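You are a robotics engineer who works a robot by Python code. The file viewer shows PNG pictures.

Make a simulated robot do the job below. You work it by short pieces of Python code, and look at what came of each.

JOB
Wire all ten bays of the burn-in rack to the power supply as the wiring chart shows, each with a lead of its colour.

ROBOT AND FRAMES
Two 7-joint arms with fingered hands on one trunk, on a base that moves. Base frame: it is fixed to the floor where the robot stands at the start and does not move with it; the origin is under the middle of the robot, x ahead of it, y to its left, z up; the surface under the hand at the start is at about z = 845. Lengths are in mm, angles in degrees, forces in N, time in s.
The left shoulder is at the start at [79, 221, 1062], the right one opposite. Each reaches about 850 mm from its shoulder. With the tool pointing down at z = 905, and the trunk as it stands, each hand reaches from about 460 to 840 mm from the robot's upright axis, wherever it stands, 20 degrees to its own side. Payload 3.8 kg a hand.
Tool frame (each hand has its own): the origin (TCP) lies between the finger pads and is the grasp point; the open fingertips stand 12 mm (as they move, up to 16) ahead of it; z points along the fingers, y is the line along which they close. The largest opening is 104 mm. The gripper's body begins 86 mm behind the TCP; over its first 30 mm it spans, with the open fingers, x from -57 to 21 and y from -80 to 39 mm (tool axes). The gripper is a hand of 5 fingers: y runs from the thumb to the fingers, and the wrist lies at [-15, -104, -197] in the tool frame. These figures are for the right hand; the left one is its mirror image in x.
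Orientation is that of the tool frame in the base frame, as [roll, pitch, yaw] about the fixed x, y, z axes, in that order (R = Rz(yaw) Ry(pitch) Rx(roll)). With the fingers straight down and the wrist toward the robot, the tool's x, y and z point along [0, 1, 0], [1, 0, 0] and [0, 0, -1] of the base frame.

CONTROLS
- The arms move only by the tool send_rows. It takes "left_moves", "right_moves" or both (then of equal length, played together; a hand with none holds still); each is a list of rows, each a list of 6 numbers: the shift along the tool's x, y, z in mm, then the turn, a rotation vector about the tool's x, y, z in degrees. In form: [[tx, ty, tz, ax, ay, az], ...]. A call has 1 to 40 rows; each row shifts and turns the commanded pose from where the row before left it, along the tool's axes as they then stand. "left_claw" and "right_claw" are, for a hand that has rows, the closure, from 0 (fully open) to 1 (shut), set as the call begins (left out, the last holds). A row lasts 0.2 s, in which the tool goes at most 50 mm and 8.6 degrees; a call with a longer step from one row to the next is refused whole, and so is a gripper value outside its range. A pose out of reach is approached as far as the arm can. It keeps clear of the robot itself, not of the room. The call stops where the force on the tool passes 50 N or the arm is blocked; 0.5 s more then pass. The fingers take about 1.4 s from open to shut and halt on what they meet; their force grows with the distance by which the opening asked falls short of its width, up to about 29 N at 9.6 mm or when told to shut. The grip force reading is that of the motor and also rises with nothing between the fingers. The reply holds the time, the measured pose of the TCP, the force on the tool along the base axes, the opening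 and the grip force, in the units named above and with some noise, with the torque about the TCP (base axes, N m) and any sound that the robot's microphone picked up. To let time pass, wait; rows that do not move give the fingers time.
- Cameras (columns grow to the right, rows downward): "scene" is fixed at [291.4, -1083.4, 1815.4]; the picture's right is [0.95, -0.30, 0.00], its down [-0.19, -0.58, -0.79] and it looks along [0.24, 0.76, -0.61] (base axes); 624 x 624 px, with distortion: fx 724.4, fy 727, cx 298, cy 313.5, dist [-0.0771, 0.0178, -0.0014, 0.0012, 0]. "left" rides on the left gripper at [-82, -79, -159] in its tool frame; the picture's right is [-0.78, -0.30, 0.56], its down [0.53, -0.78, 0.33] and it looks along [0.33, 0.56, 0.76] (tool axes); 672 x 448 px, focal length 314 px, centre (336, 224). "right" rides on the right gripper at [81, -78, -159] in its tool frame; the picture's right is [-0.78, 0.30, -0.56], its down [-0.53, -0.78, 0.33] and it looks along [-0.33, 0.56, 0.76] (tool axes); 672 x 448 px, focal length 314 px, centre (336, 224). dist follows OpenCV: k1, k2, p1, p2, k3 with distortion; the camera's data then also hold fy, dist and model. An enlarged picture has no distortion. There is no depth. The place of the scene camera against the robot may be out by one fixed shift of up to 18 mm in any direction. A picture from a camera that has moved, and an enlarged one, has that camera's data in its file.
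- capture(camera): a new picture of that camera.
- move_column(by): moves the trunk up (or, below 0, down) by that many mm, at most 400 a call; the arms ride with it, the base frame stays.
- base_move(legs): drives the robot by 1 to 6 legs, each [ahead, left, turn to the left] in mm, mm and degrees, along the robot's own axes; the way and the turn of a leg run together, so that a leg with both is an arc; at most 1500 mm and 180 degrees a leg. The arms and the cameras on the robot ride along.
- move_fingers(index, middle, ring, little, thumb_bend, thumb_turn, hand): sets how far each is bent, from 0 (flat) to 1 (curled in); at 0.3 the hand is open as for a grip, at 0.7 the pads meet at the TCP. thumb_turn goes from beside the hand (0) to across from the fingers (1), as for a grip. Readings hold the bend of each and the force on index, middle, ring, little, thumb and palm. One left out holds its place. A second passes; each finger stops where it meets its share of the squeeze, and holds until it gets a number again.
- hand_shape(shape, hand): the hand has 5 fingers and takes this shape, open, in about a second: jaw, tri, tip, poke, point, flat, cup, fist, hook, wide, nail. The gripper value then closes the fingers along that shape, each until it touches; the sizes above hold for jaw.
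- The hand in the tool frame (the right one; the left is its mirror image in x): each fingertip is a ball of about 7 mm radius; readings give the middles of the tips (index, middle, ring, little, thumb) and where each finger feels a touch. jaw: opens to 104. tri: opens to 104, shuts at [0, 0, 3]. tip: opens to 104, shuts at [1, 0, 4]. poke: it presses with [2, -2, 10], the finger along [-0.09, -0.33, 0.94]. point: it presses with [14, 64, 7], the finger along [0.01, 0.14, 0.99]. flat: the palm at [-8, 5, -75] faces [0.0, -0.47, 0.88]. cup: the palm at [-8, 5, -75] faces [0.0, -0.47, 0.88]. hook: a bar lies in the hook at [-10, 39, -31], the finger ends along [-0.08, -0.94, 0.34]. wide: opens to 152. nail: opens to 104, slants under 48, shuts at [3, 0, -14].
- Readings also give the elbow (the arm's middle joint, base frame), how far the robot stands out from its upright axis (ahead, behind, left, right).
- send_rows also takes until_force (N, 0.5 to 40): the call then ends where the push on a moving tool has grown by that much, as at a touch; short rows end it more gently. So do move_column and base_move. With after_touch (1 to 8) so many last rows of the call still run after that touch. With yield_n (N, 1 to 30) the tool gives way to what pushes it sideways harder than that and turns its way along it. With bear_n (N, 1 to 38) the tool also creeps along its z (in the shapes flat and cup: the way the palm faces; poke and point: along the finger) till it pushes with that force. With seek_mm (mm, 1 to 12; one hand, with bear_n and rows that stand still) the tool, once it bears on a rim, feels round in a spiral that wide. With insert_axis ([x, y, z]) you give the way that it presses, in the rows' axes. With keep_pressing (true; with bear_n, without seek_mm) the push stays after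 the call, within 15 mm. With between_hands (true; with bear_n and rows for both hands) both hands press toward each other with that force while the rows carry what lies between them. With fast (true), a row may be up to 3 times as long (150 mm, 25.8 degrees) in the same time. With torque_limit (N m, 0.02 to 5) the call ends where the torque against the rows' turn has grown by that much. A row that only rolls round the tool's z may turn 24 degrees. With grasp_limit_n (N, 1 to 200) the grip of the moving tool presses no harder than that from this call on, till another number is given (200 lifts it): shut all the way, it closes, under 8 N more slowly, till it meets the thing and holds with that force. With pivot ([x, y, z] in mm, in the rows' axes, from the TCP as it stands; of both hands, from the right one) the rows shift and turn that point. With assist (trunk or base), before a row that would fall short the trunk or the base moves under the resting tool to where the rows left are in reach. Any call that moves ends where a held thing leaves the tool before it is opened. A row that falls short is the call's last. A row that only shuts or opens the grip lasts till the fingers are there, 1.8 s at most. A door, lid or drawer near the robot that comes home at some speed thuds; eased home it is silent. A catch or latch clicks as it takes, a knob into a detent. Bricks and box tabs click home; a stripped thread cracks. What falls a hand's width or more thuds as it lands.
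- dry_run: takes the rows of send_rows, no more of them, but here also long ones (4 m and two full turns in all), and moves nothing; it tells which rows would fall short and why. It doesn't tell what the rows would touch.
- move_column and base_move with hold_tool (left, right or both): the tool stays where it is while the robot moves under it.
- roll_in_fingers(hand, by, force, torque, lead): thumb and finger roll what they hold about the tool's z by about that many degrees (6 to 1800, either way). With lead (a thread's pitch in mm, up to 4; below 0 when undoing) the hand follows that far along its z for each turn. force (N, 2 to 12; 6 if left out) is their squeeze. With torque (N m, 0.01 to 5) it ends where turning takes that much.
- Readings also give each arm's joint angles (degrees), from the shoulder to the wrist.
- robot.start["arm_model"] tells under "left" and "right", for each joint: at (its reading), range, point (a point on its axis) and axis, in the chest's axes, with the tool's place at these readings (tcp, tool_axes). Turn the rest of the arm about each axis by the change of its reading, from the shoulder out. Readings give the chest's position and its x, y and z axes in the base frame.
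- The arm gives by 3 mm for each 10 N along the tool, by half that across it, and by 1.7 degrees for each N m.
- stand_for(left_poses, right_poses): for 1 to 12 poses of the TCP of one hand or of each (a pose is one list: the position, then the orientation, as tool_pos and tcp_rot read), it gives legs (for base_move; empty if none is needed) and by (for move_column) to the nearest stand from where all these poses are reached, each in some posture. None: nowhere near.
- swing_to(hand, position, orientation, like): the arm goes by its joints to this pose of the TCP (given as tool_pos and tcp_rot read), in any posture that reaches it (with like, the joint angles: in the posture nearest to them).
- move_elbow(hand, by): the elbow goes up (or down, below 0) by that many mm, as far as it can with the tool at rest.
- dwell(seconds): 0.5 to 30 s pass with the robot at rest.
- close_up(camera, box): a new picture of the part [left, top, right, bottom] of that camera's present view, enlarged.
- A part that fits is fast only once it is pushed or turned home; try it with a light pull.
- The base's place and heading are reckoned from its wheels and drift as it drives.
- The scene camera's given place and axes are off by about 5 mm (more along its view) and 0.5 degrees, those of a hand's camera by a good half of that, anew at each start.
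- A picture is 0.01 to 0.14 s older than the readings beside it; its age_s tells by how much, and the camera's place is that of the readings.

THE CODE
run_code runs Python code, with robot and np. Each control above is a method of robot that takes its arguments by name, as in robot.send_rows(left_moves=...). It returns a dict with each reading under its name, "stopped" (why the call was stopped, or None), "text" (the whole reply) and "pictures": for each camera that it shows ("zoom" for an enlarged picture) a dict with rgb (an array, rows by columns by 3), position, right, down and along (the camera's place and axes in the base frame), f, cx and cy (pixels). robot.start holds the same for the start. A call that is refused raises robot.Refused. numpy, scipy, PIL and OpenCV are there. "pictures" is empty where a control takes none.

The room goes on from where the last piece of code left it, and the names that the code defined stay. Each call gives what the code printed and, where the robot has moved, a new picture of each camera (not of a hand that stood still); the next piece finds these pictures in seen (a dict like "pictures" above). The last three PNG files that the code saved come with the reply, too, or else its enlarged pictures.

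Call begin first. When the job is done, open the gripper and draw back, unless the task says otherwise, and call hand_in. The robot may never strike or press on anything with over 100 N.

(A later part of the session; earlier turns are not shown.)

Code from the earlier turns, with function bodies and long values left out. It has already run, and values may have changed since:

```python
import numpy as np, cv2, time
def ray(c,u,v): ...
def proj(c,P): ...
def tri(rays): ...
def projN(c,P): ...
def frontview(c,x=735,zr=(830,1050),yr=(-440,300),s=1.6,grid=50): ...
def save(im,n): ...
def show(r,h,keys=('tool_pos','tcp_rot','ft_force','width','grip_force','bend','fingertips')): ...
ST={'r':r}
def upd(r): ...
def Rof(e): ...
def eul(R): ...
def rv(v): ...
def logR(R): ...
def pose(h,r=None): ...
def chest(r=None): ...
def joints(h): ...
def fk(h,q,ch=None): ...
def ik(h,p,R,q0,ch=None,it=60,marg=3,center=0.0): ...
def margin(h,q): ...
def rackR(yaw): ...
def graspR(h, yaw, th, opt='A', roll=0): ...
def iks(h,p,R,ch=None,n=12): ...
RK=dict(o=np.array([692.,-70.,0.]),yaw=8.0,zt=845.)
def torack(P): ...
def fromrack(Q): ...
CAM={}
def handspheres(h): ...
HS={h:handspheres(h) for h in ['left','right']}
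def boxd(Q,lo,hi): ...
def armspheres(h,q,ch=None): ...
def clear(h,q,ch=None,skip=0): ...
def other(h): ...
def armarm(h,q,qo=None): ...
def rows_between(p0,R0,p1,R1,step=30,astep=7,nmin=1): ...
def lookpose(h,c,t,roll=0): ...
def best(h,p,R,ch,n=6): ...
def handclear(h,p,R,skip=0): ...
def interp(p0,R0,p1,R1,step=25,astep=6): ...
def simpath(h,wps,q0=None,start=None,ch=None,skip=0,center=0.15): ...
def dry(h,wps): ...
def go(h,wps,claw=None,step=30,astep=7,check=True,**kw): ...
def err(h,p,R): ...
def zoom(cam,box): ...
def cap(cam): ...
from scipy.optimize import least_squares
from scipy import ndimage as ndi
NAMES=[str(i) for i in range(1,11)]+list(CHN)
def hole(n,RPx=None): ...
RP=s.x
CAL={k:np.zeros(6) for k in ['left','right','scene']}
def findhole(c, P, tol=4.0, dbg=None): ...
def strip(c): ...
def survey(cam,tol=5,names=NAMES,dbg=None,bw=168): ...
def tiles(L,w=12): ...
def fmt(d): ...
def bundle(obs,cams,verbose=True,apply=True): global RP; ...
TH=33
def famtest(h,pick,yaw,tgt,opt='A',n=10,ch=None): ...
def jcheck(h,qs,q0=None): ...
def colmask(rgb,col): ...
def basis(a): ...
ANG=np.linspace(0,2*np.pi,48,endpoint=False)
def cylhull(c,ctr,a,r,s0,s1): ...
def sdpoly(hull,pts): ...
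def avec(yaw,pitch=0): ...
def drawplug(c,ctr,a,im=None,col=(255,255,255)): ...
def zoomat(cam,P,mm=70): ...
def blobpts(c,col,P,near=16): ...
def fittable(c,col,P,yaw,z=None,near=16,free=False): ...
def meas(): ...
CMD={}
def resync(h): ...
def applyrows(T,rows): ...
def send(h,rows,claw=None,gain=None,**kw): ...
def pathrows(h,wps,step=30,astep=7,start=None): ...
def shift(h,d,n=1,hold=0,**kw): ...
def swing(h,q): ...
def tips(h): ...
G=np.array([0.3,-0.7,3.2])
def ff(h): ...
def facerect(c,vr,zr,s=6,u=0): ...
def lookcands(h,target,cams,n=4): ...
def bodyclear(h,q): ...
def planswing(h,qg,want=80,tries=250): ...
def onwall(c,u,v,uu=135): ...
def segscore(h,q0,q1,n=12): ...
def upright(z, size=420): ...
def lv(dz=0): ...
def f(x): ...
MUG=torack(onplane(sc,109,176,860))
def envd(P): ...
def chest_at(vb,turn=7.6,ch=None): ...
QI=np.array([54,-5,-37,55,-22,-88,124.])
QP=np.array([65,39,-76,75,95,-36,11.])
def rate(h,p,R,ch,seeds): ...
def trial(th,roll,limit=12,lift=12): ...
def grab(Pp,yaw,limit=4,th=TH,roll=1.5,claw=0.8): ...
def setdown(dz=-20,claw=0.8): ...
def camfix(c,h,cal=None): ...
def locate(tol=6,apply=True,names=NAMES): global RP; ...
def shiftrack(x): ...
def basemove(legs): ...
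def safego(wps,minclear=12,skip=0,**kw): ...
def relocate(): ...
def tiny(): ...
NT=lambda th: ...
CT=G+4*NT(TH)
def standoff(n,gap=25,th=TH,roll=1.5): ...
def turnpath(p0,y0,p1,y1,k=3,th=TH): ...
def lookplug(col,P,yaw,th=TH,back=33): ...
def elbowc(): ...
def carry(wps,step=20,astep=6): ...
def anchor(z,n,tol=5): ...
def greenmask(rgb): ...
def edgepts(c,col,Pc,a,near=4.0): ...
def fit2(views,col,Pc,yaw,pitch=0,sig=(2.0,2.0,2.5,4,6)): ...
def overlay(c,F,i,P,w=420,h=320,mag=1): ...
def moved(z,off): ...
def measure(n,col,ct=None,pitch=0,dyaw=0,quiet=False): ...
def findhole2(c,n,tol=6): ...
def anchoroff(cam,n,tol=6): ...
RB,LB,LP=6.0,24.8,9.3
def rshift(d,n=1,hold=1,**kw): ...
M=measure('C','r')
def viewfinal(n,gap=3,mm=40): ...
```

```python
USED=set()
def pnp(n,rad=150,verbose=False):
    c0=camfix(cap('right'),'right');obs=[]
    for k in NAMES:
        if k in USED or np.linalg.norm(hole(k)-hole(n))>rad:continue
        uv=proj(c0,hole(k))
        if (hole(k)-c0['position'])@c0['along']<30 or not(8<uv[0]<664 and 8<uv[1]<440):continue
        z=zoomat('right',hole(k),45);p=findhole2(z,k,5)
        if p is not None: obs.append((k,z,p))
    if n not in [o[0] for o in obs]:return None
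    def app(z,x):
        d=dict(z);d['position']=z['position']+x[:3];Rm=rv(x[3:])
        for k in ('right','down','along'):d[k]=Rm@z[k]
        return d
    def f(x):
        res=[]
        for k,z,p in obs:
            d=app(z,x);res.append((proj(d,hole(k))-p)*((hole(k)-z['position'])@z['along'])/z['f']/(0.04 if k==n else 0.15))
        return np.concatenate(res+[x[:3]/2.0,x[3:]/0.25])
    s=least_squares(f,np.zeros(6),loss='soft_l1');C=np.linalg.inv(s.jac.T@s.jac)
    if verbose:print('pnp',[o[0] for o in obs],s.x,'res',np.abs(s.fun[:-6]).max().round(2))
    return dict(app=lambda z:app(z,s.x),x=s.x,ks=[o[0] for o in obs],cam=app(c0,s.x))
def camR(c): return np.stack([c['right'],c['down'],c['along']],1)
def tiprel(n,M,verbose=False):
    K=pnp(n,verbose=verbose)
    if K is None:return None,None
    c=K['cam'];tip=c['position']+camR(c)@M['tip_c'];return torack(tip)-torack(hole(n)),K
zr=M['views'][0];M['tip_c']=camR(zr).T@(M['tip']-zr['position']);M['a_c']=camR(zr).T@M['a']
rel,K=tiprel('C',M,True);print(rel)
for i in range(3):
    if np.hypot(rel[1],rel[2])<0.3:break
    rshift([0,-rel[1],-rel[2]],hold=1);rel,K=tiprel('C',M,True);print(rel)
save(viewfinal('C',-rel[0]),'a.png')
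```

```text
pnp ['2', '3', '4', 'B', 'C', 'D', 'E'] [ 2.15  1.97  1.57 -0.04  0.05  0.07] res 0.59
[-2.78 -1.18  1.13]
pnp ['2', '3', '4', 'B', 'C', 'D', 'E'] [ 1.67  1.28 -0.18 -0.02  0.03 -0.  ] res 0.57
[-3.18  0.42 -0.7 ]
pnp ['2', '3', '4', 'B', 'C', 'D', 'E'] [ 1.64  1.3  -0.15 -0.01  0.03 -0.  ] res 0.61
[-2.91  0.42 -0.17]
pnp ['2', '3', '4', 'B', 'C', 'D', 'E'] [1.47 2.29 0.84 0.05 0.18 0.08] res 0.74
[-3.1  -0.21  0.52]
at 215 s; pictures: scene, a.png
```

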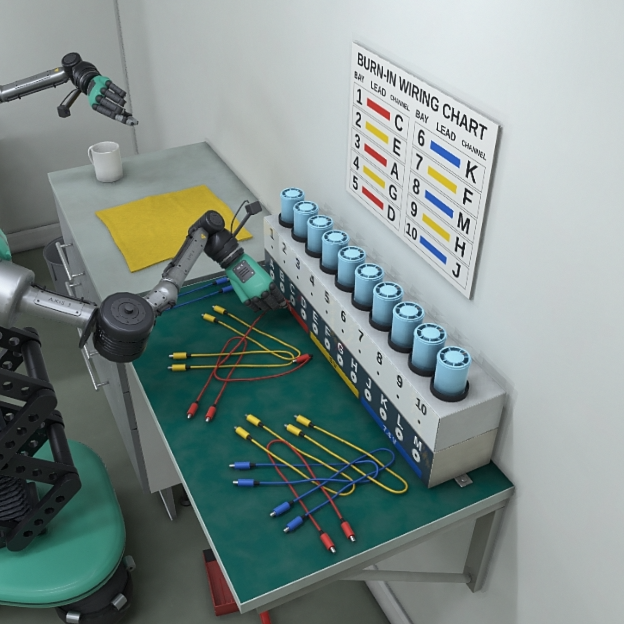

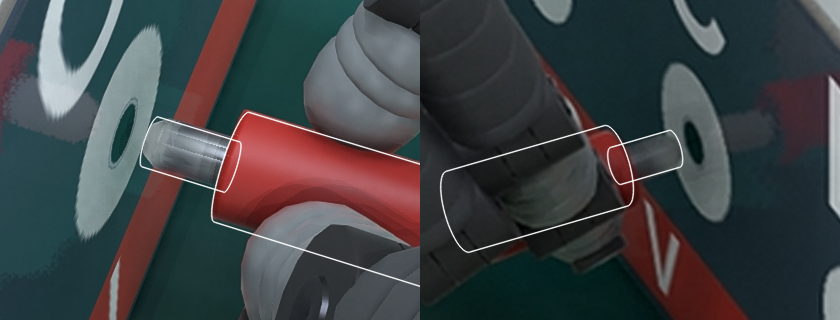

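```python
def ur(): return torack(np.array(ST['r']['right_tool_pos']))
def fr(): 
    r=ST['r'];return np.array(r.get('right_mean force',r['right_ft_force']))@rackR(RP[2])
def snd(r):
    return [l for l in r['text'].split('\n') if any(w in l.lower() for w in ('sound','click','thud','heard'))]
def upd(r):
    if 'right_tool_pos' in r or 'left_tool_pos' in r:
        d=dict(ST['r'])
        for k in ('right_mean force','right_touch'):d.pop(k,None)
        d.update(r);ST['r']=d
        s=snd(r)
        if s:print('SOUND',s)
    return r
print(ur())
for i in range(4):
    r=rshift([3.2,0,0],n=4,hold=2,until_force=2.5);print(ur(),fr());ff('right')
    if r['stopped']:break
z=zoomat('right',hole('C')-avec(RP[2])*10,40);zs=zoomat('scene',hole('C')-avec(RP[2])*10,40)
save(np.hstack([z['rgb'][64:384,100:560],overlay(zs,None,0,hole('C'),420,320,2.5)]),'a.png')
```

```text
[-28.75 188.4  891.5 ]
[-26.77 188.13 892.9 ] [-0.23  0.01 -0.09]
 F [0.5, 0.1, -0.2] w 0.6 grip 0.2 ff [0.0, 0.1, 0.0, 0.1, 0.0, 0.0] tips [[1.0, 5.4, 5.0], [0.1, -8.6, 3.3]] z 892.9 stop stopped in row 6 (right hand): the held thing left the tool; the commanded pose is now the measured one
at 216 s; pictures: scene, right, a.png
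```

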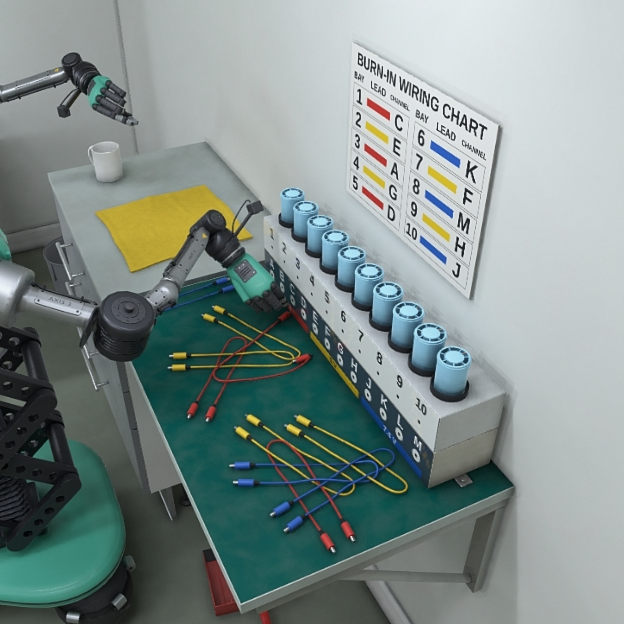

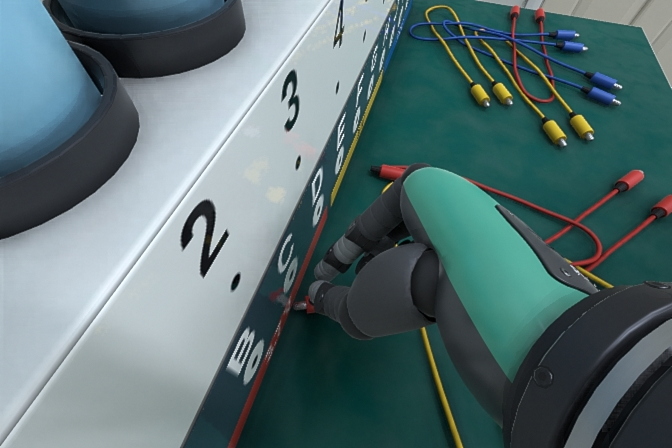

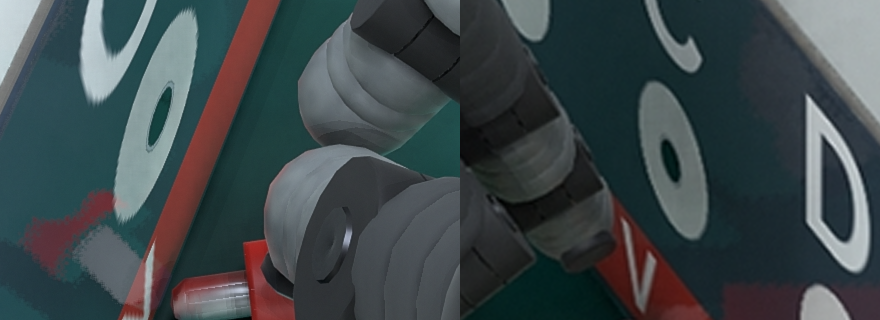

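```python
send('right',[[0]*6]*2,claw=0.8)
rshift([-35,0,15],n=2)
F=lookplug('r',fromrack([-32,188,854]),3,back=36);print(F['x'],F['inl'],torack(F['p']))
zs=zoomat('scene',fromrack([0,100,1010]),120)
zr=zoomat('right',fromrack([0,150,1010]),50)
K=pnp('C',verbose=True)
save(np.hstack([facerect(zs,(50,150),(985,1045)),facerect(K['app'](camfix(cap('right'),'right')),(130,230),(985,1045))]),'a.png')
```

```text
[643.44 110.91  34.14] 0.8082474226804124 [-23.2  188.87 854.  ]
pnp ['2', '3', '4', 'B', 'C', 'D', 'E'] [ 0.58  0.67  0.14 -0.12 -0.02  0.11] res 0.65
at 219 s; pictures: scene, right, a.png
```

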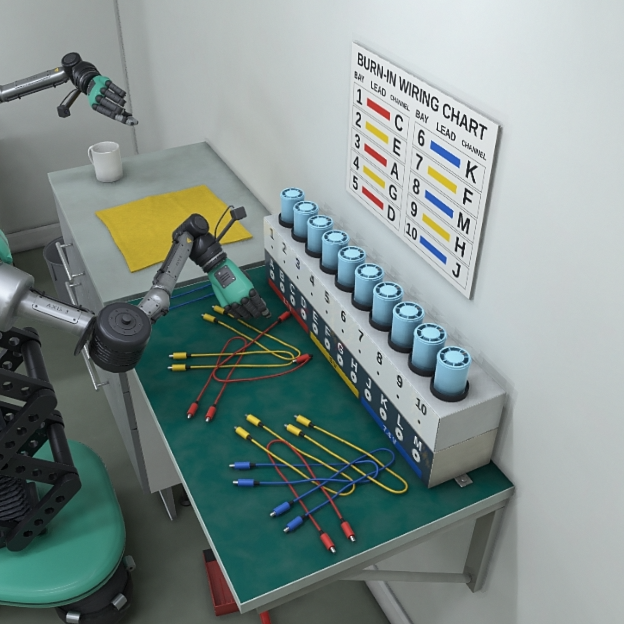

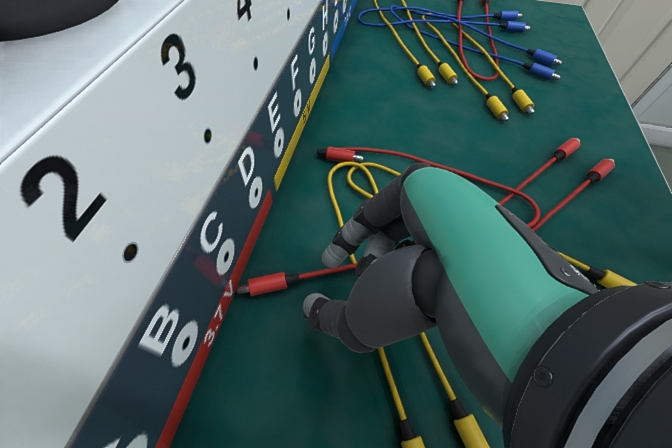

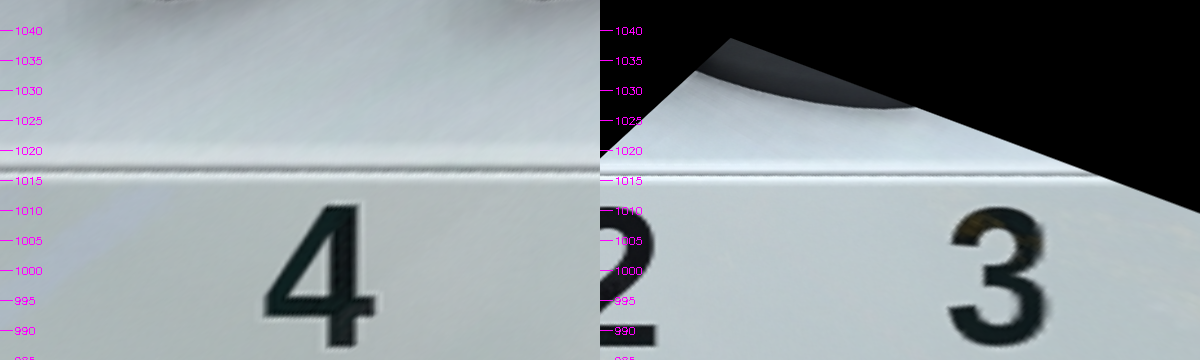

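```python
CT=np.array([-1.3,0.1,4.6])
def envd(P):
    Q=torack(P)
    return np.minimum.reduce([boxd(Q,[-370,-420,700],[200,1200,RK['zt']]),boxd(Q,[0,-345,800],[130,345,1018]),boxd(Q,[24,-335,800],[95,335,1103]),125-Q[...,0],boxd(Q,[-400,385,700],[200,1200,RK['zt']+15]),boxd(Q,[-150,-900,1850],[200,300,1960]),boxd(Q,[MUG[0]-70,MUG[1]-70,800],[MUG[0]+70,MUG[1]+70,980])])
def hs_list(p,R): 
    P_,r_=HS['right'];return np.round(envd(p+P_@R.T)-r_).astype(int).tolist()
Rg=graspR('right',34.1,TH,roll=1.5);print(hs_list(np.array([643.4,110.9,856])-Rg@G,Rg))
EDGE=np.array([0.5,0,1017.3])
def anvilpose(v,gap,rho=40,th=TH):
    Rg=graspR('right',RP[2]+90,th,roll=-rho);up=rackR(RP[2])@np.array([-np.sin(np.radians(rho)),0,np.cos(np.radians(rho))])
    return fromrack(EDGE+[0,v,0])+up*(RB+gap)-Rg@CT,Rg,up
for rho in (30,40):
  for v in (250,190,100):
    p,Rg2,up=anvilpose(v,-3,rho);print(rho,v,hs_list(p,Rg2),torack(p+Rg2@np.array([-15,-104,-197])),rate('right',p,Rg2,None,[QP,QI]))
```

```text
[-1, 1, 3, 17, 7, 26, 41, 38, 4, 9, 15, 7, 43, 65, 46, 63, 93, 115, 58]
30 250 [-3, 15, -10, 35, -6, 19, 14, 10, -3, -3, -1, 3, 58, 74, 30, 68, 107, 139, 171] [-171.96  128.71 1107.81] (29.549047977735583, array([ 59.79,  49.46, -45.06,  95.53,  56.04, -31.71,  40.29]))
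30 190 [-3, 15, -10, 35, -6, 19, 14, 10, -3, -3, -1, 3, 58, 74, 30, 68, 107, 139, 171] [-171.96   68.71 1107.81] (29.54882087729422, array([ 70.08,  60.38, -59.58,  92.33,  76.33, -22.17,  29.84]))
30 100 [-3, 15, -10, 35, -6, 19, 14, 10, -3, -3, -1, 3, 58, 74, 30, 68, 107, 139, 171] [-171.96  -21.29 1107.81] (29.548632373852996, array([ 55.07,  59.52, -35.93,  83.32,  97.37, -32.15,  -0.95]))
40 250 [0, 13, -2, 35, 6, 34, 27, 20, 1, 2, 5, 3, 58, 74, 41, 68, 108, 139, 185] [-185.06  128.71 1076.49] (40.92832847853575, array([ 60.56,  54.11, -53.05,  98.02,  38.17, -17.31,  56.48]))
40 190 [0, 13, -2, 35, 6, 34, 27, 20, 1, 2, 5, 3, 58, 74, 41, 68, 108, 139, 185] [-185.06   68.71 1076.49] (40.929779860868564, array([ 72.78,  63.76, -69.18,  94.84,  55.42,  -6.56,  48.6 ]))
40 100 [0, 13, -2, 35, 6, 34, 27, 20, 1, 2, 5, 3, 58, 74, 41, 68, 108, 139, 185] [-185.06  -21.29 1076.49] (40.92773156281382, array([ 41.15,  52.89, -19.04,  85.91,  97.24, -28.72, -14.07]))
at 219 s; pictures: none, as the robot has not moved
```

```python
def handspheres(h,closed=True):
    s=1 if h=='right' else -1
    L=[([0,13,3],7),([0,-14,3],7),([3,23,-18],8),([0,-26,-20],9),([7,38,-40],10),([10,35,-80],14),([-10,35,-80],14),([-45,28,-80],14),([-45,25,-37],10),([-28,28,-32],10),([-10,30,-28],10),([-42,0,-37],9),([0,-45,-55],15),([3,-50,-85],20),
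       ([-15,-5,-100],38),([-15,-45,-125],45),([-15,-75,-160],45),([-15,-104,-197],55)]
    P=np.array([l[0] for l in L],float);P[:,0]*=s;r=[l[1] for l in L]
    c=CAM[h];P=np.vstack([P,c['p']-12*c['R'][:,2]]);r.append(28)
    return P,np.array(r,float)
HS['right']=handspheres('right')
RHO=35
def anvilpose(v,gap,rho=None,th=TH,ct=None):
    rho=RHO if rho is None else rho
    Rg=graspR('right',RP[2]+90,th,roll=-rho);up=rackR(RP[2])@np.array([-np.sin(np.radians(rho)),0,np.cos(np.radians(rho))])
    return fromrack(EDGE+[0,v,0])+up*(RB+gap)-Rg@(CT if ct is None else ct),Rg,up
p,Rg2,up=anvilpose(205,-3);print(hs_list(p,Rg2))
def toanvil(p0,y0,v):
    A0=anvilpose(v,12);mid=fromrack([-75,v-10,1015]);ym=(y0+RP[2]+90)/2
    low=fromrack([min(torack(p0)[0],-70),torack(p0)[1],900])
    return [(low,graspR('right',y0,TH,roll=1.5)),((low+mid)/2,graspR('right',ym,TH,roll=-8)),(mid+[0,0,20],graspR('right',RP[2]+90,TH,roll=-22)),A0[:2]]
def fromanvil(v,n):
    so=standoff(n);mid=fromrack([-75,v-10,1030]);e=so[0]-avec(RP[2])*45+[0,0,12]
    return [(mid,graspR('right',RP[2]+90,TH,roll=-22)),((mid+e)/2-avec(RP[2])*15,graspR('right',RP[2]+45,TH,roll=-5)),(e,so[1]),so]
p0=np.array([643.4,110.9,858])
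for v in (270,205,140):
    wps=[(p0,Rg)]+toanvil(p0,34,v);s=simpath('right',wps,skip=4);print(v,s)
    wps+=fromanvil(v,'C');print(simpath('right',wps,skip=4),dry('right',wps)['text'][:200])
```

```text
[4, 7, 11, 26, 8, 27, 21, 15, 1, 2, 4, 6, 54, 74, 37, 68, 107, 139, 179]
270 {'err': 0.0, 'clear': 6, 'marg': 10, 'armarm': 309, 'jump': 8, 'q': array([ 56.,  48., -43., 100.,  46., -30.,  47.])}
{'err': 0.0, 'clear': 6, 'marg': 2, 'armarm': 301, 'jump': 10, 'q': array([  44.,   10.,  -27.,   90.,  -22., -104.,  114.])} every row is in reach
right fingertips at the last pose, as now bent (base frame): [[623.0, 92.0, 889.0], [585.0, 107.0, 927.0], [566.0, 107.0, 926.0], [553.0, 107.0, 924.0], [617.0, 126.0, 890.0]]
205 {'err': 0.0, 'clear': 6, 'marg': 10, 'armarm': 309, 'jump': 12, 'q': array([ 54.,  55., -39.,  97.,  64., -26.,  31.])}
{'err': 0.0, 'clear': 6, 'marg': 2, 'armarm': 301, 'jump': 13, 'q': array([  45.,   11.,  -29.,   90.,  -20., -104.,  115.])} every row is in reach
right fingertips at the last pose, as now bent (base frame): [[623.0, 92.0, 889.0], [585.0, 107.0, 927.0], [566.0, 107.0, 926.0], [553.0, 107.0, 924.0], [617.0, 126.0, 891.0]]
140 {'err': 0.0, 'clear': 6, 'marg': 10, 'armarm': 309, 'jump': 15, 'q': array([ 50.,  59., -32.,  92.,  86., -27.,   9.])}
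{'err': 0.0, 'clear': 6, 'marg': 2, 'armarm': 301, 'jump': 16, 'q': array([  45.,   12.,  -29.,   90.,  -19., -105.,  116.])} every row is in reach
right fingertips at the last pose, as now bent (base frame): [[623.0, 92.0, 889.0], [585.0, 107.0, 927.0], [566.0, 107.0, 926.0], [554.0, 106.0, 924.0], [617.0, 126.0, 891.0]]
at 219 s; pictures: scene
```

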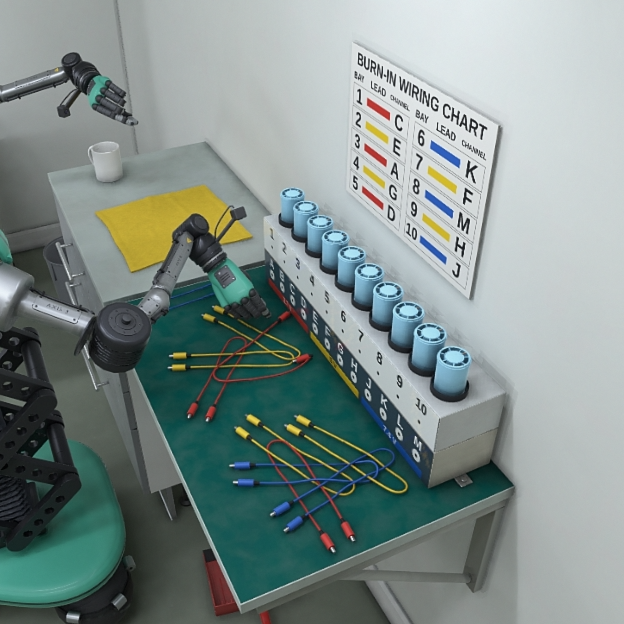

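```python
def pnp(n=None,rad=150,verbose=False,ctr=None):
    c0=camfix(cap('right'),'right');obs=[];ctr=hole(n) if ctr is None else ctr
    for k in NAMES:
        if k in USED or np.linalg.norm(hole(k)-ctr)>rad:continue
        uv=proj(c0,hole(k))
        if (hole(k)-c0['position'])@c0['along']<30 or not(8<uv[0]<664 and 8<uv[1]<440):continue
        z=zoomat('right',hole(k),45);p=findhole2(z,k,5.5)
        if p is not None: obs.append((k,z,p))
    if (n is not None and n not in [o[0] for o in obs]) or not obs:return None
    def app(z,x):
        d=dict(z);d['position']=z['position']+x[:3];Rm=rv(x[3:])
        for k in ('right','down','along'):d[k]=Rm@z[k]
        return d
    def f(x):
        res=[]
        for k,z,p in obs:
            d=app(z,x);res.append((proj(d,hole(k))-p)*((hole(k)-z['position'])@z['along'])/z['f']/(0.04 if k==n else 0.15))
        return np.concatenate(res+[x[:3]/2.0,x[3:]/0.25])
    s=least_squares(f,np.zeros(6),loss='soft_l1')
    if verbose:print('pnp',[o[0] for o in obs],s.x,'res',np.abs(s.fun[:-6]).max().round(2))
    return dict(app=lambda z:app(z,s.x),x=s.x,ks=[o[0] for o in obs],cam=app(c0,s.x))
def held():
    f=ST['r']['right_finger forces'];return f[0]>0.7 and f[4]>0.7 and ST['r']['right_width']>1.2
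def carry(wps,step=20,astep=6,minclear=4,split=False):
    s=simpath('right',wps,skip=4);d=dry('right',wps)['text']
    if 'every row is in reach' not in d or s['clear']<minclear or s['armarm']<30: print(s,d[:400]);raise RuntimeError('unsafe')
    go('right',wps,step=step,astep=astep,check=False)
    if elbowc()<25:print('elbow low',elbowc(),ST['r']['right_elbow'])
r=grab(F['p'],F['x'][2],limit=4)
r=shift('right',[0,0,14],n=3,hold=1);ff('right');assert held()
zr=zoom('right',[270,245,382,320])
VA=205
carry(toanvil(CMD['right'][0],F['x'][2],VA));send('right',[[0]*6]);ff('right');print(joints('right'))
K=pnp(None,220,True,CMD['right'][0])
CAMT=CAM['right']['p']+CAM['right']['R']@CAL['right'][:3]
Pc=K['cam']['position']+CMD['right'][1]@(CT-CAMT);print(torack(Pc)-EDGE)
z=K['app'](zoomat('right',Pc,50));zs=zoomat('scene',Pc,70)
save(np.hstack([zr['rgb'][:,100:500],drawplug(z,Pc,avec(RP[2]+90))[:,130:550],drawplug(zs,Pc,avec(RP[2]+90))[88:536,100:500]]),'a.png')
```

```text
F [0.2, -0.4, 2.5] w 19.1 grip 0.1 ff [2.1, 0.1, 0.0, 0.1, 0.0, 0.1] tips [[0.0, 16.9, 3.8], [-0.8, -18.8, 2.9]] z 857.3 stop None
 F [0.2, -0.2, 2.7] w 5.8 grip 4.1 ff [6.3, 0.1, 0.0, 0.0, 4.5, 0.1] tips [[1.4, 10.4, 4.8], [0.2, -11.8, 3.8]] z 856.9 stop None
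[[-0.8, 7.7, 6.6], None, None, None, [-1.2, -6.0, 4.7]]
 F [0.2, 0.2, 1.0] w 5.3 grip 3.3 ff [3.1, 0.0, 0.1, 0.1, 3.3, 0.1] tips [[1.4, 10.4, 4.8], [-0.3, -11.5, 3.3]] z 870.1 stop None
 F [-0.1, -0.5, 0.1] w 5.4 grip 3.4 ff [2.9, 0.1, 0.0, 0.0, 3.1, 0.0] tips [[1.4, 10.4, 4.8], [-0.3, -11.5, 3.3]] z 1035.1 stop None
[ 74.7  64.  -67.5  98.6  58.6 -15.2  49.3]
pnp ['1', '2', '3', '4', 'A', 'B', 'C'] [ 0.96 -3.49 -0.18  0.33  0.15  0.16] res 1.09
[ -9.98 203.54  13.97]
at 231 s; pictures: scene, right, a.png
```

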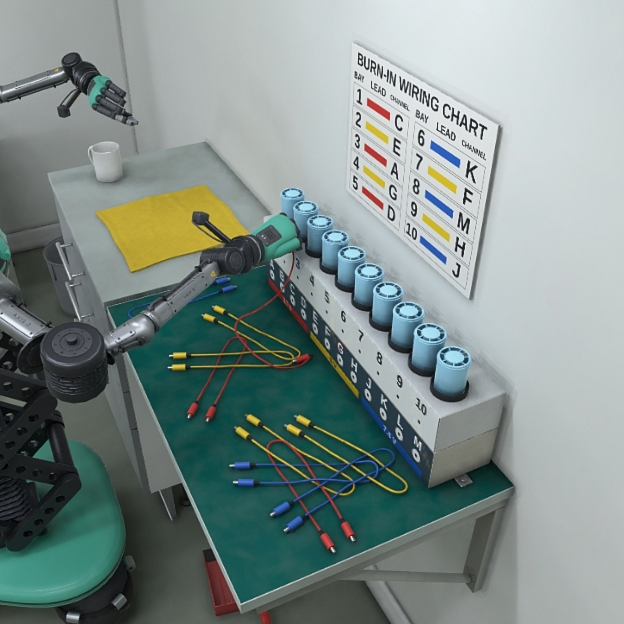

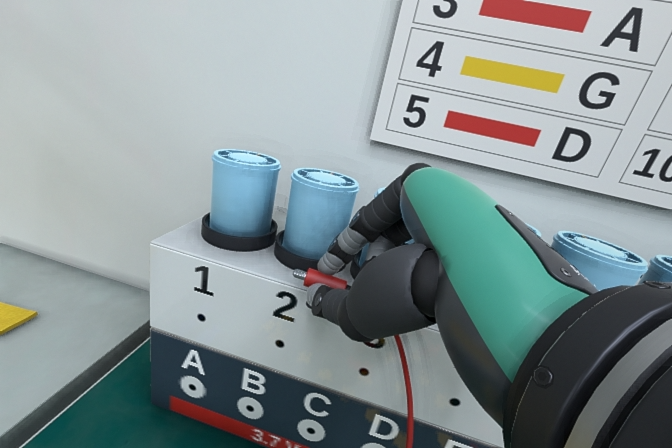

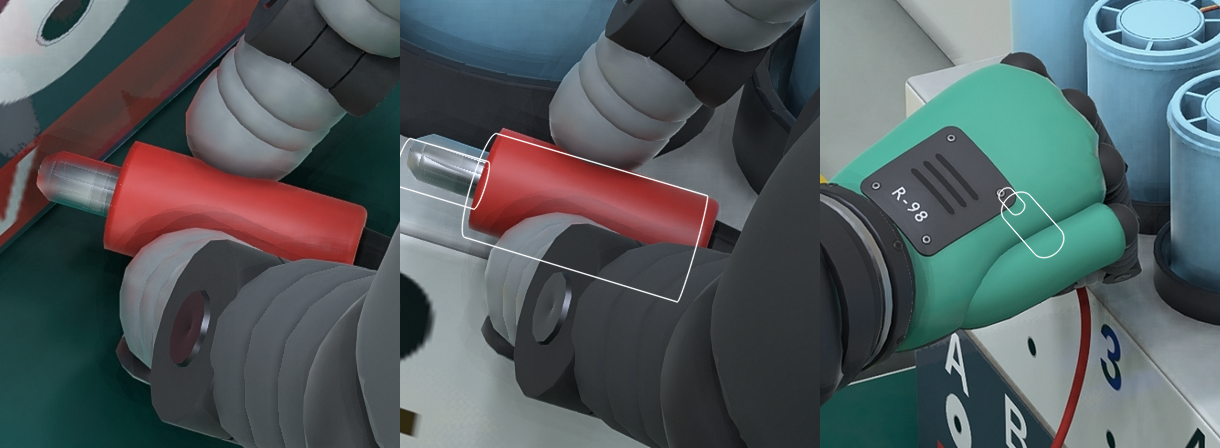

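```python
RCT=CAM['right']['R']@rv(CAL['right'][3:])
def t2w(c,pt): return c['position']+camR(c)@(RCT.T@(np.array(pt)-CAMT))
def anvilrel(ct=None):
    K=pnp(None,220,False,CMD['right'][0]);c=K['cam'] if K else camfix(cap('right'),'right')
    d=torack(t2w(c,CT if ct is None else ct))-EDGE;s,co=np.sin(np.radians(RHO)),np.cos(np.radians(RHO))
    return np.array([d[0]*co+d[2]*s,-d[0]*s+d[2]*co-RB])  # lateral (toward rack), gap
UP=np.array([-np.sin(np.radians(RHO)),0,np.cos(np.radians(RHO))]);LAT=np.array([UP[2],0,-UP[0]])
def touchinfo():
    r=ST['r'];t=r.get('right_touch')
    if not t or t[0] is None or t[4] is None:return None
    tp=np.array(r['right_fingertips']);n=NT(TH)
    return np.round([(np.array(t[0])-tp[0])@n,(np.array(t[4])-tp[4])@n,tp[0][1]-tp[4][1]],1)
e=anvilrel();print(e)
rshift(-e[0]*LAT-(e[1]-2)*UP,n=2);e=anvilrel();print(e);rshift(-e[0]*LAT,n=1)
L=[]
def rv_(): return zoom('right',[270,245,382,320])['rgb'][60:360,120:480]
L.append(rv_())
for i in range(5):
    r=rshift(-1.5*UP,n=1,hold=2);print(i,fr(),touchinfo(),r['right_finger forces'],r['right_width'],anvilrel(),r['stopped'])
    if i in(2,4):L.append(rv_())
    if r['stopped'] or not held():break
save(np.hstack(L),'a.png')
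```

```text
[-0.63 11.02]
[0.7  2.31]
0 [-0.12  0.26 -0.21] [ 2.4  1.8 21.9] [3.0, 0.0, 0.0, 0.1, 3.1, 0.0] 5.4 [0.64 0.49] None
1 [-0.15  0.21  1.32] [ 1.5  2.8 20.8] [3.6, 0.0, 0.1, 0.0, 3.3, 0.1] 5.4 [ 0.91 -0.59] None
2 [-0.43  0.27  2.06] [ 0.9  2.4 20.9] [4.1, 0.0, 0.0, 0.0, 3.6, 0.1] 5.6 [ 1.03 -1.5 ] None
3 [-1.5  -0.43  3.49] [ 0.7  2.3 20.9] [4.7, 0.1, 0.0, 0.0, 4.7, 0.1] 4.8 [ 1.38 -2.13] None
4 [-1.52 -0.57  3.97] [ 0.6  2.3 20.9] [5.1, 0.0, 0.0, 0.0, 4.5, 0.0] 4.6 [ 1.97 -2.57] None
at 236 s; pictures: scene, right, a.png
```

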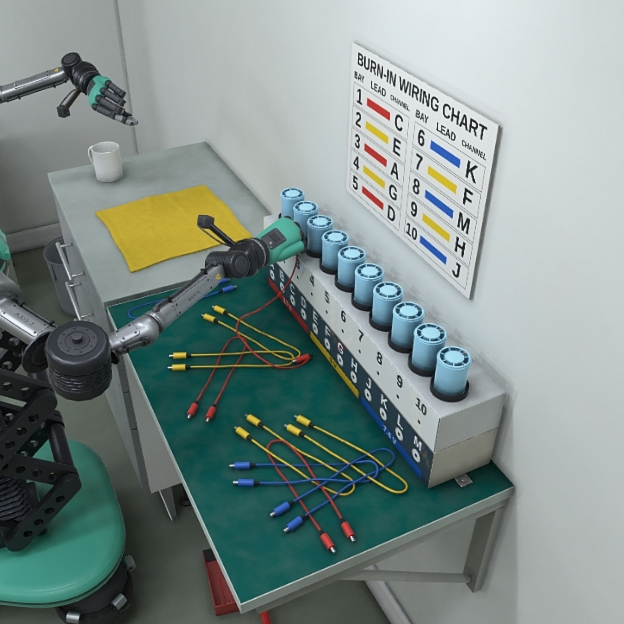

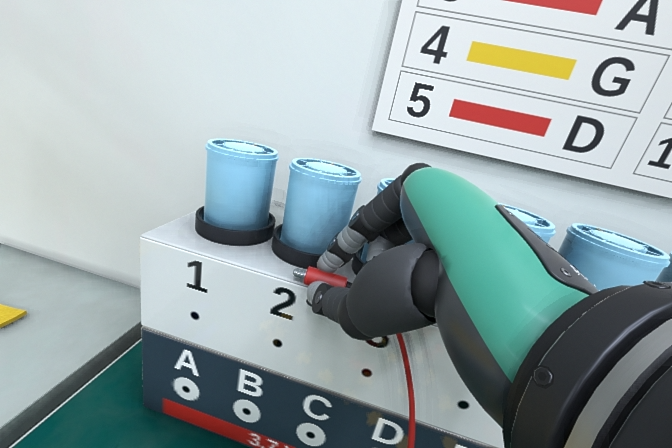

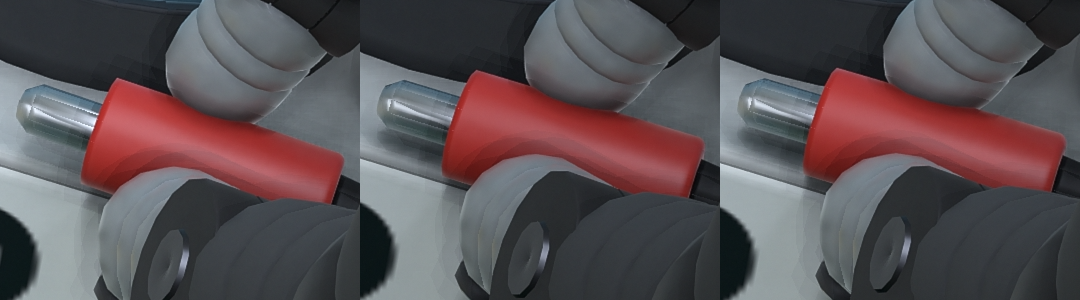

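```python
L=[]
r=send('right',[[0]*6]*4,grasp_limit_n=1.5);print(fr(),touchinfo(),r['right_finger forces'],r['right_width'],r['right_fingertips'][0],r['right_fingertips'][4],anvilrel(),r['stopped']);L.append(rv_())
for i in range(2):
    r=rshift(-1.2*UP-0.8*LAT,n=1,hold=3);print(i,fr(),touchinfo(),r['right_finger forces'],r['right_width'],r['right_fingertips'][0],r['right_fingertips'][4],anvilrel(),r['stopped'])
    L.append(rv_())
    if r['stopped']:break
save(np.hstack(L),'a.png')
```

```text
[-0.95 -0.51  4.27] [ 1.1  3.1 21.6] [4.3, 0.0, 0.0, 0.0, 2.9, 0.0] 3.7 [0.8, 10.8, 4.9] [1.1, -10.8, 2.8] [ 2.02 -2.69] None
0 [-0.47 -0.1   4.66] [ 1.3  0.  22.9] [4.7, 0.1, 0.0, 0.0, 1.8, 0.0] 6.8 [0.2, 11.8, 4.0] [-0.4, -11.1, 4.0] [ 1.69 -3.96] None
1 [1.12 0.16 5.06] [-0.1  1.  22.9] [4.8, 0.0, 0.1, 0.0, 0.8, 0.0] 6.6 [1.2, 13.0, 5.1] [-0.9, -9.9, 1.7] [ 1.33 -5.4 ] None
at 239 s; pictures: scene, a.png
```

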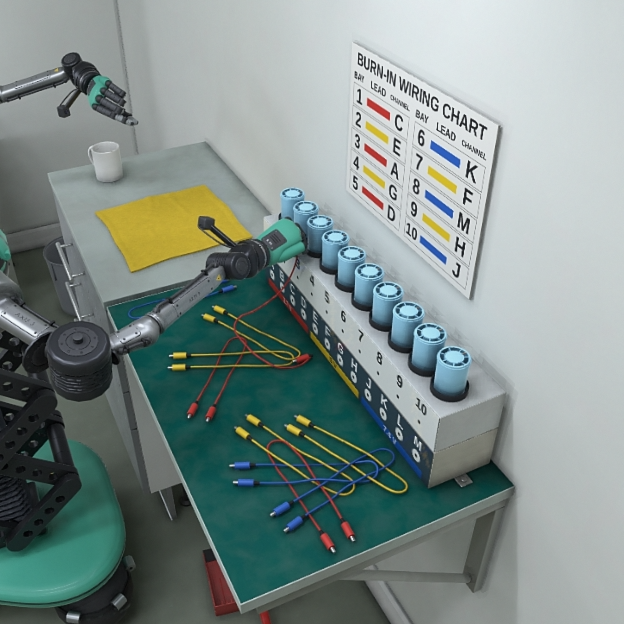

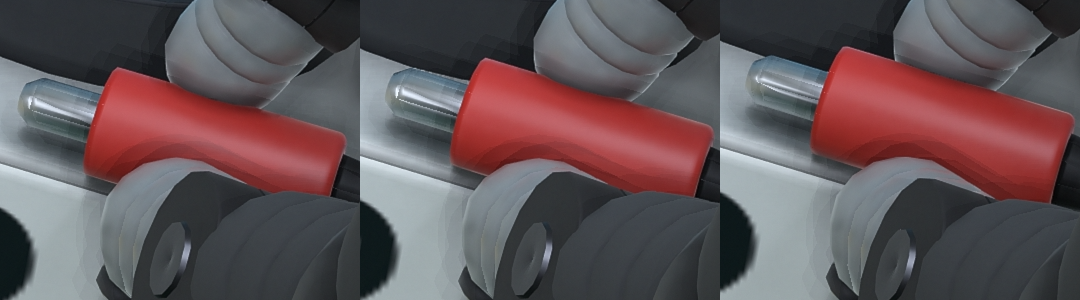

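```python
L=[]
def st(): r=ST['r'];print(fr(),touchinfo(),r['right_finger forces'],r['right_width'],r['right_fingertips'][0],r['right_fingertips'][4],r['stopped'])
r=send('right',[[0]*6]*4,claw=1.0,grasp_limit_n=6);st();L.append(rv_())
r=rshift(8*UP+[0,0,2],n=3,hold=2);st();L.append(rv_())
r=send('right',[[0]*6]*5,claw=1.0,grasp_limit_n=14);st();L.append(rv_())
save(np.hstack(L),'a.png')
```

```text
[1.79 0.01 4.79] [ 0.5  1.3 23.1] [8.6, 0.0, 0.1, 0.1, 4.2, 0.0] 5.4 [1.2, 13.0, 5.1] [0.1, -10.1, 2.3] None
[-0.17  0.18  0.43] [-0.5  1.6 22.7] [3.3, 0.0, 0.0, 0.0, 3.3, 0.0] 3.9 [1.5, 10.8, 5.8] [0.2, -11.9, 2.6] None
[-0.35 -0.04 -0.13] [ 1.4  1.2 21.6] [6.8, 0.0, 0.0, 0.1, 6.9, 0.0] 4.4 [1.4, 9.7, 3.8] [0.2, -11.9, 2.6] None
at 243 s; pictures: scene, right, a.png
```

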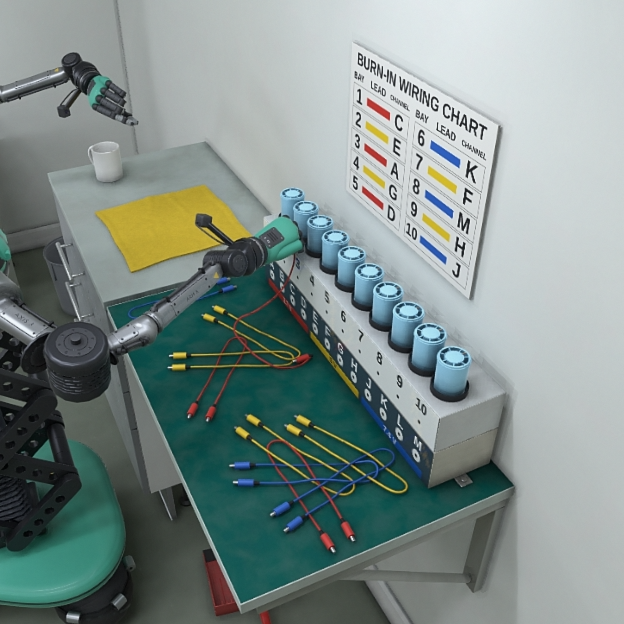

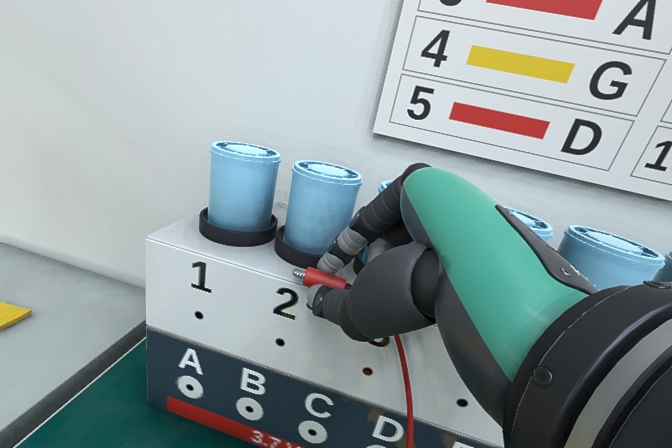

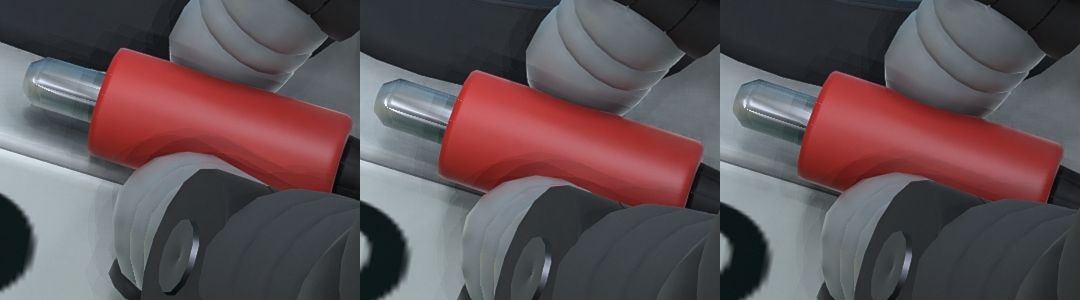

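```python
L=[]
r=send('right',[[0]*6]*4);st()
e=anvilrel();print(e)
r=rshift((-1.5-e[0])*LAT-(e[1]+1.0)*UP,n=2,hold=1,grasp_limit_n=1.5);st();print(anvilrel());L.append(rv_())
for i in range(4):
    r=rshift(-1.3*UP,n=1,hold=2);st();print(anvilrel())
    if r['stopped']:break
L.append(rv_())
save(np.hstack(L),'a.png')
```

```text
[ 0.21 -0.14 -0.04] [ 1.1  1.8 21.6] [7.0, 0.0, 0.1, 0.0, 7.1, 0.0] 4.5 [1.4, 9.7, 3.8] [0.2, -11.9, 2.6] None
[0.15 1.48]
[-0.26  0.34  0.8 ] [ 0.2  1.7 22. ] [3.0, 0.0, 0.0, 0.0, 2.9, 0.0] 3.5 [1.2, 10.5, 4.4] [1.1, -11.5, 3.9] None
[-0.88 -0.68]
[-0.01 -0.05  0.14] [ 1.   1.2 21.6] [2.6, 0.0, 0.0, 0.0, 2.5, 0.0] 3.7 [1.2, 10.5, 4.4] [-0.1, -11.1, 3.8] None
[-0.85 -1.31]
[-1.2  -0.09  1.66] [ 0.4  1.6 22.4] [2.9, 0.0, 0.0, 0.0, 3.0, 0.1] 3.8 [1.2, 10.5, 4.4] [0.9, -11.9, 3.6] None
[-0.53 -2.22]
[-1.58  1.07  3.36] [ 0.8  0.7 22.4] [3.4, 0.1, 0.0, 0.0, 2.9, 0.1] 3.8 [1.2, 10.5, 4.4] [0.9, -11.9, 3.6] None
[-0.68 -2.61]
[0.45 0.47 2.86] [-2.2 -0.7 23.8] [3.2, 0.0, 0.0, 0.0, 1.9, 0.0] 3.6 [1.6, 11.6, 5.3] [0.7, -12.2, 3.8] None
[-0.25 -6.11]
at 248 s; pictures: scene, right, a.png
```

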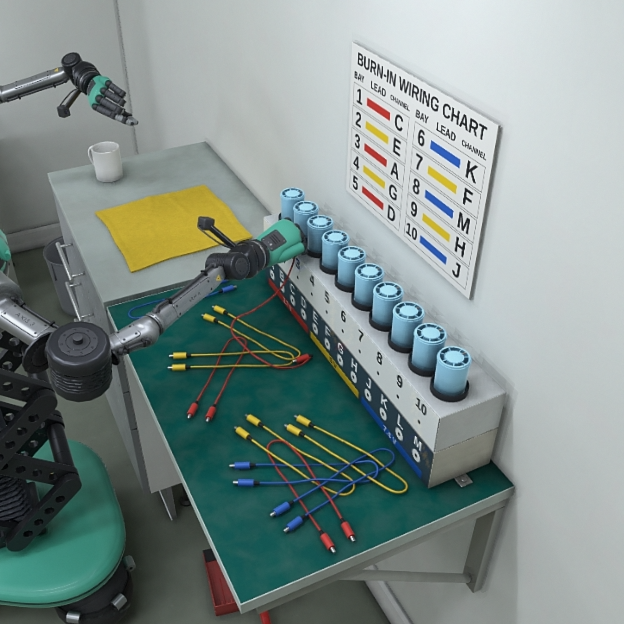

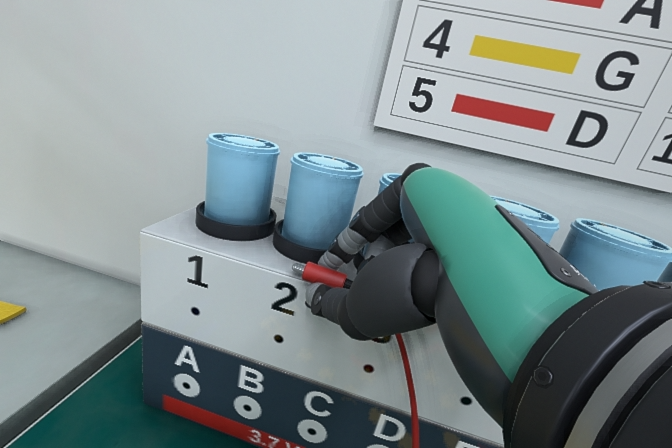

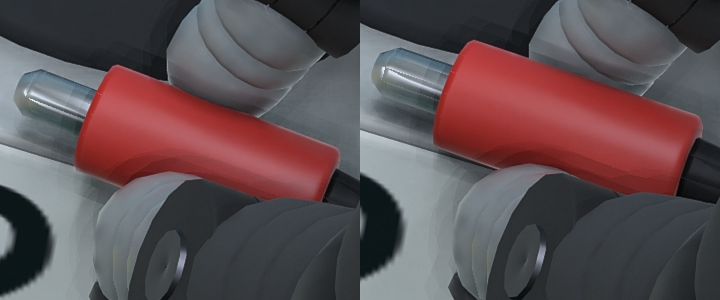

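```python
L=[]
r=send('right',[[0]*6]*3,claw=1.0,grasp_limit_n=5);st()
r=rshift(12*UP+[0,0,2],n=3,hold=2);st();L.append(rv_())
r=send('right',[[0]*6]*6,claw=1.0,grasp_limit_n=14);st();L.append(rv_())
r=upd(robot.dwell(seconds=4));st();L.append(rv_())
save(np.hstack(L),'a.png')
```

```text
[0.26 0.09 2.47] [-0.7 -0.6 21.9] [6.6, 0.1, 0.1, 0.1, 5.4, 0.0] 3.8 [1.1, 11.3, 5.2] [-0.6, -10.6, 2.9] None
[-0.09 -0.28 -0.09] [-1.3 -1.1 23.5] [3.8, 0.1, 0.1, 0.0, 4.0, 0.1] 4.2 [1.1, 11.3, 5.2] [-0.2, -12.2, 3.5] None
[-0.    0.22 -0.13] [-1.4 -1.  23. ] [7.1, 0.1, 0.1, 0.0, 7.0, 0.0] 3.5 [1.0, 10.8, 4.7] [-0.2, -12.2, 3.5] None
[-0.01 -0.09 -0.06] [-1.1 -0.6 21.8] [6.9, 0.0, 0.0, 0.0, 7.1, 0.1] 1.6 [1.1, 10.6, 5.6] [0.6, -11.2, 4.5] None
at 256 s; pictures: scene, right, a.png
```

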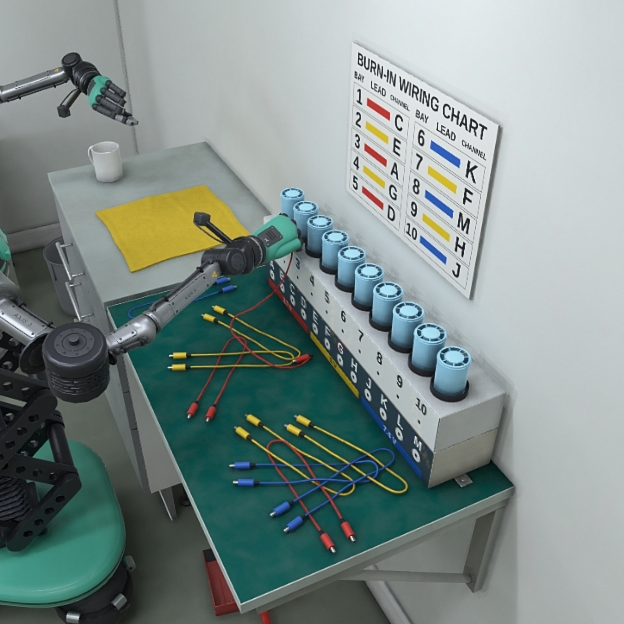

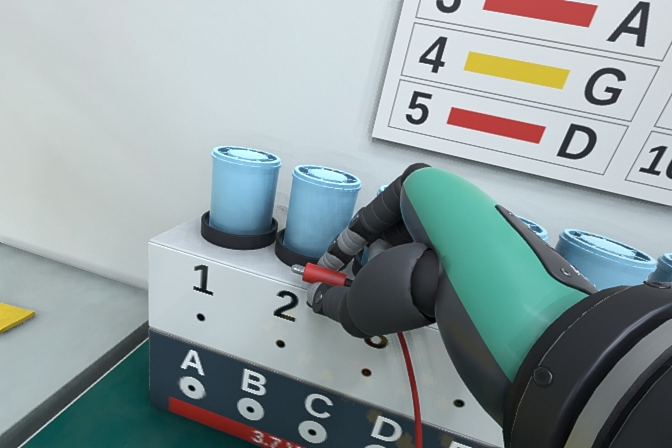

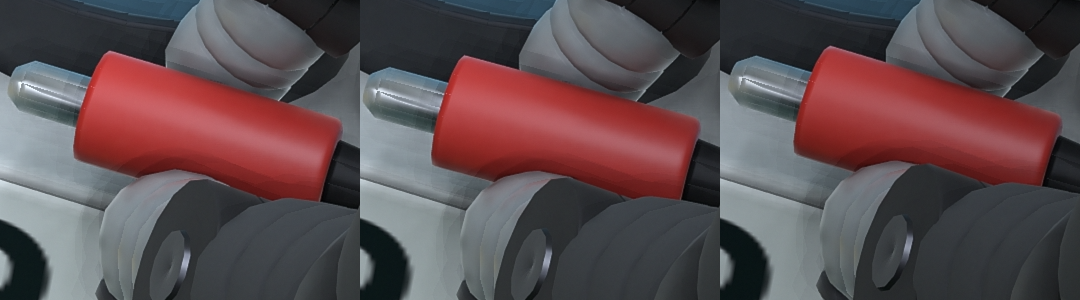

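```python
CTW=CT.copy();CTD=CTW-6*NT(TH)
def standoff(n,gap=22,th=TH,roll=1.5,ct=None):
    Rg=graspR('right',RP[2],th,roll=roll);return hole(n)-avec(RP[2])*(gap+LP+LB/2)-Rg@(CTD if ct is None else ct),Rg
def measure(n,col,ct=None,pitch=0,dyaw=0,quiet=False,sig=(2.0,2.0,2.5,4,6)):
    ct=CTD if ct is None else ct
    K=pnp(n,verbose=not quiet);o2=anchoroff('scene',n)
    c0=camfix(cap('right'),'right');Pc=t2w(c0,ct)
    zr=zoomat('right',Pc+avec(RP[2])*8,50)
    if K:zr=K['app'](zr)
    Pc=t2w(zr,ct);zs=moved(zoomat('scene',Pc+avec(RP[2])*20,70),o2)
    a0=camR(zr)@RCT.T@(rv([0,-pitch*0,0])@np.array([np.cos(np.radians(TH)),0,np.sin(np.radians(TH))]))
    F=fit2([zr,zs],col,Pc,np.degrees(np.arctan2(a0[1],a0[0]))+dyaw,np.degrees(np.arcsin(a0[2]))+pitch,sig);F['views']=(zr,zs);F['K']=K
    F['tip_c']=camR(zr).T@(F['tip']-zr['position']);F['a_c']=camR(zr).T@F['a']
    F['ct']=CAMT+RCT@camR(zr).T@(F['c']-zr['position'])
    F['rel']=torack(F['tip'])-torack(hole(n))
    F['im']=np.hstack([overlay(zr,F,0,F['c']+F['a']*8,480,300),overlay(zs,F,1,F['tip'],400,300,2.5)])
    if not quiet:print(n,'tip rel',F['rel'],'yaw',round(F['yaw']-RP[2],1),'pitch',round(F['pitch'],1),'sd',F['sd'],'n',F['n'],'sceneoff',o2,'ct',F['ct'])
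    return F
carry(fromanvil(VA,'C'));send('right',[[0]*6]);st()
M=measure('C','r');save(M['im'],'a.png')
```

```text
[ 0.06 -0.18  0.08] [-1.1 -1.4 21.1] [7.3, 0.0, 0.1, 0.0, 7.2, 0.0] 3.5 [0.7, 10.2, 4.9] [-0.8, -10.9, 3.4] None
pnp ['2', '3', '4', 'B', 'C', 'D', 'E'] [ 0.86  2.17  1.08 -0.06  0.09 -0.01] res 0.72
C tip rel [-18.71  -1.19  -0.81] yaw 1.5 pitch -1.8 sd [0.09 0.09 0.21 0.59 1.2 ] n [242, 41] sceneoff [-0.02  0.03  0.03] ct [1.46 2.47 0.68]
at 261 s; pictures: scene, right, a.png
```

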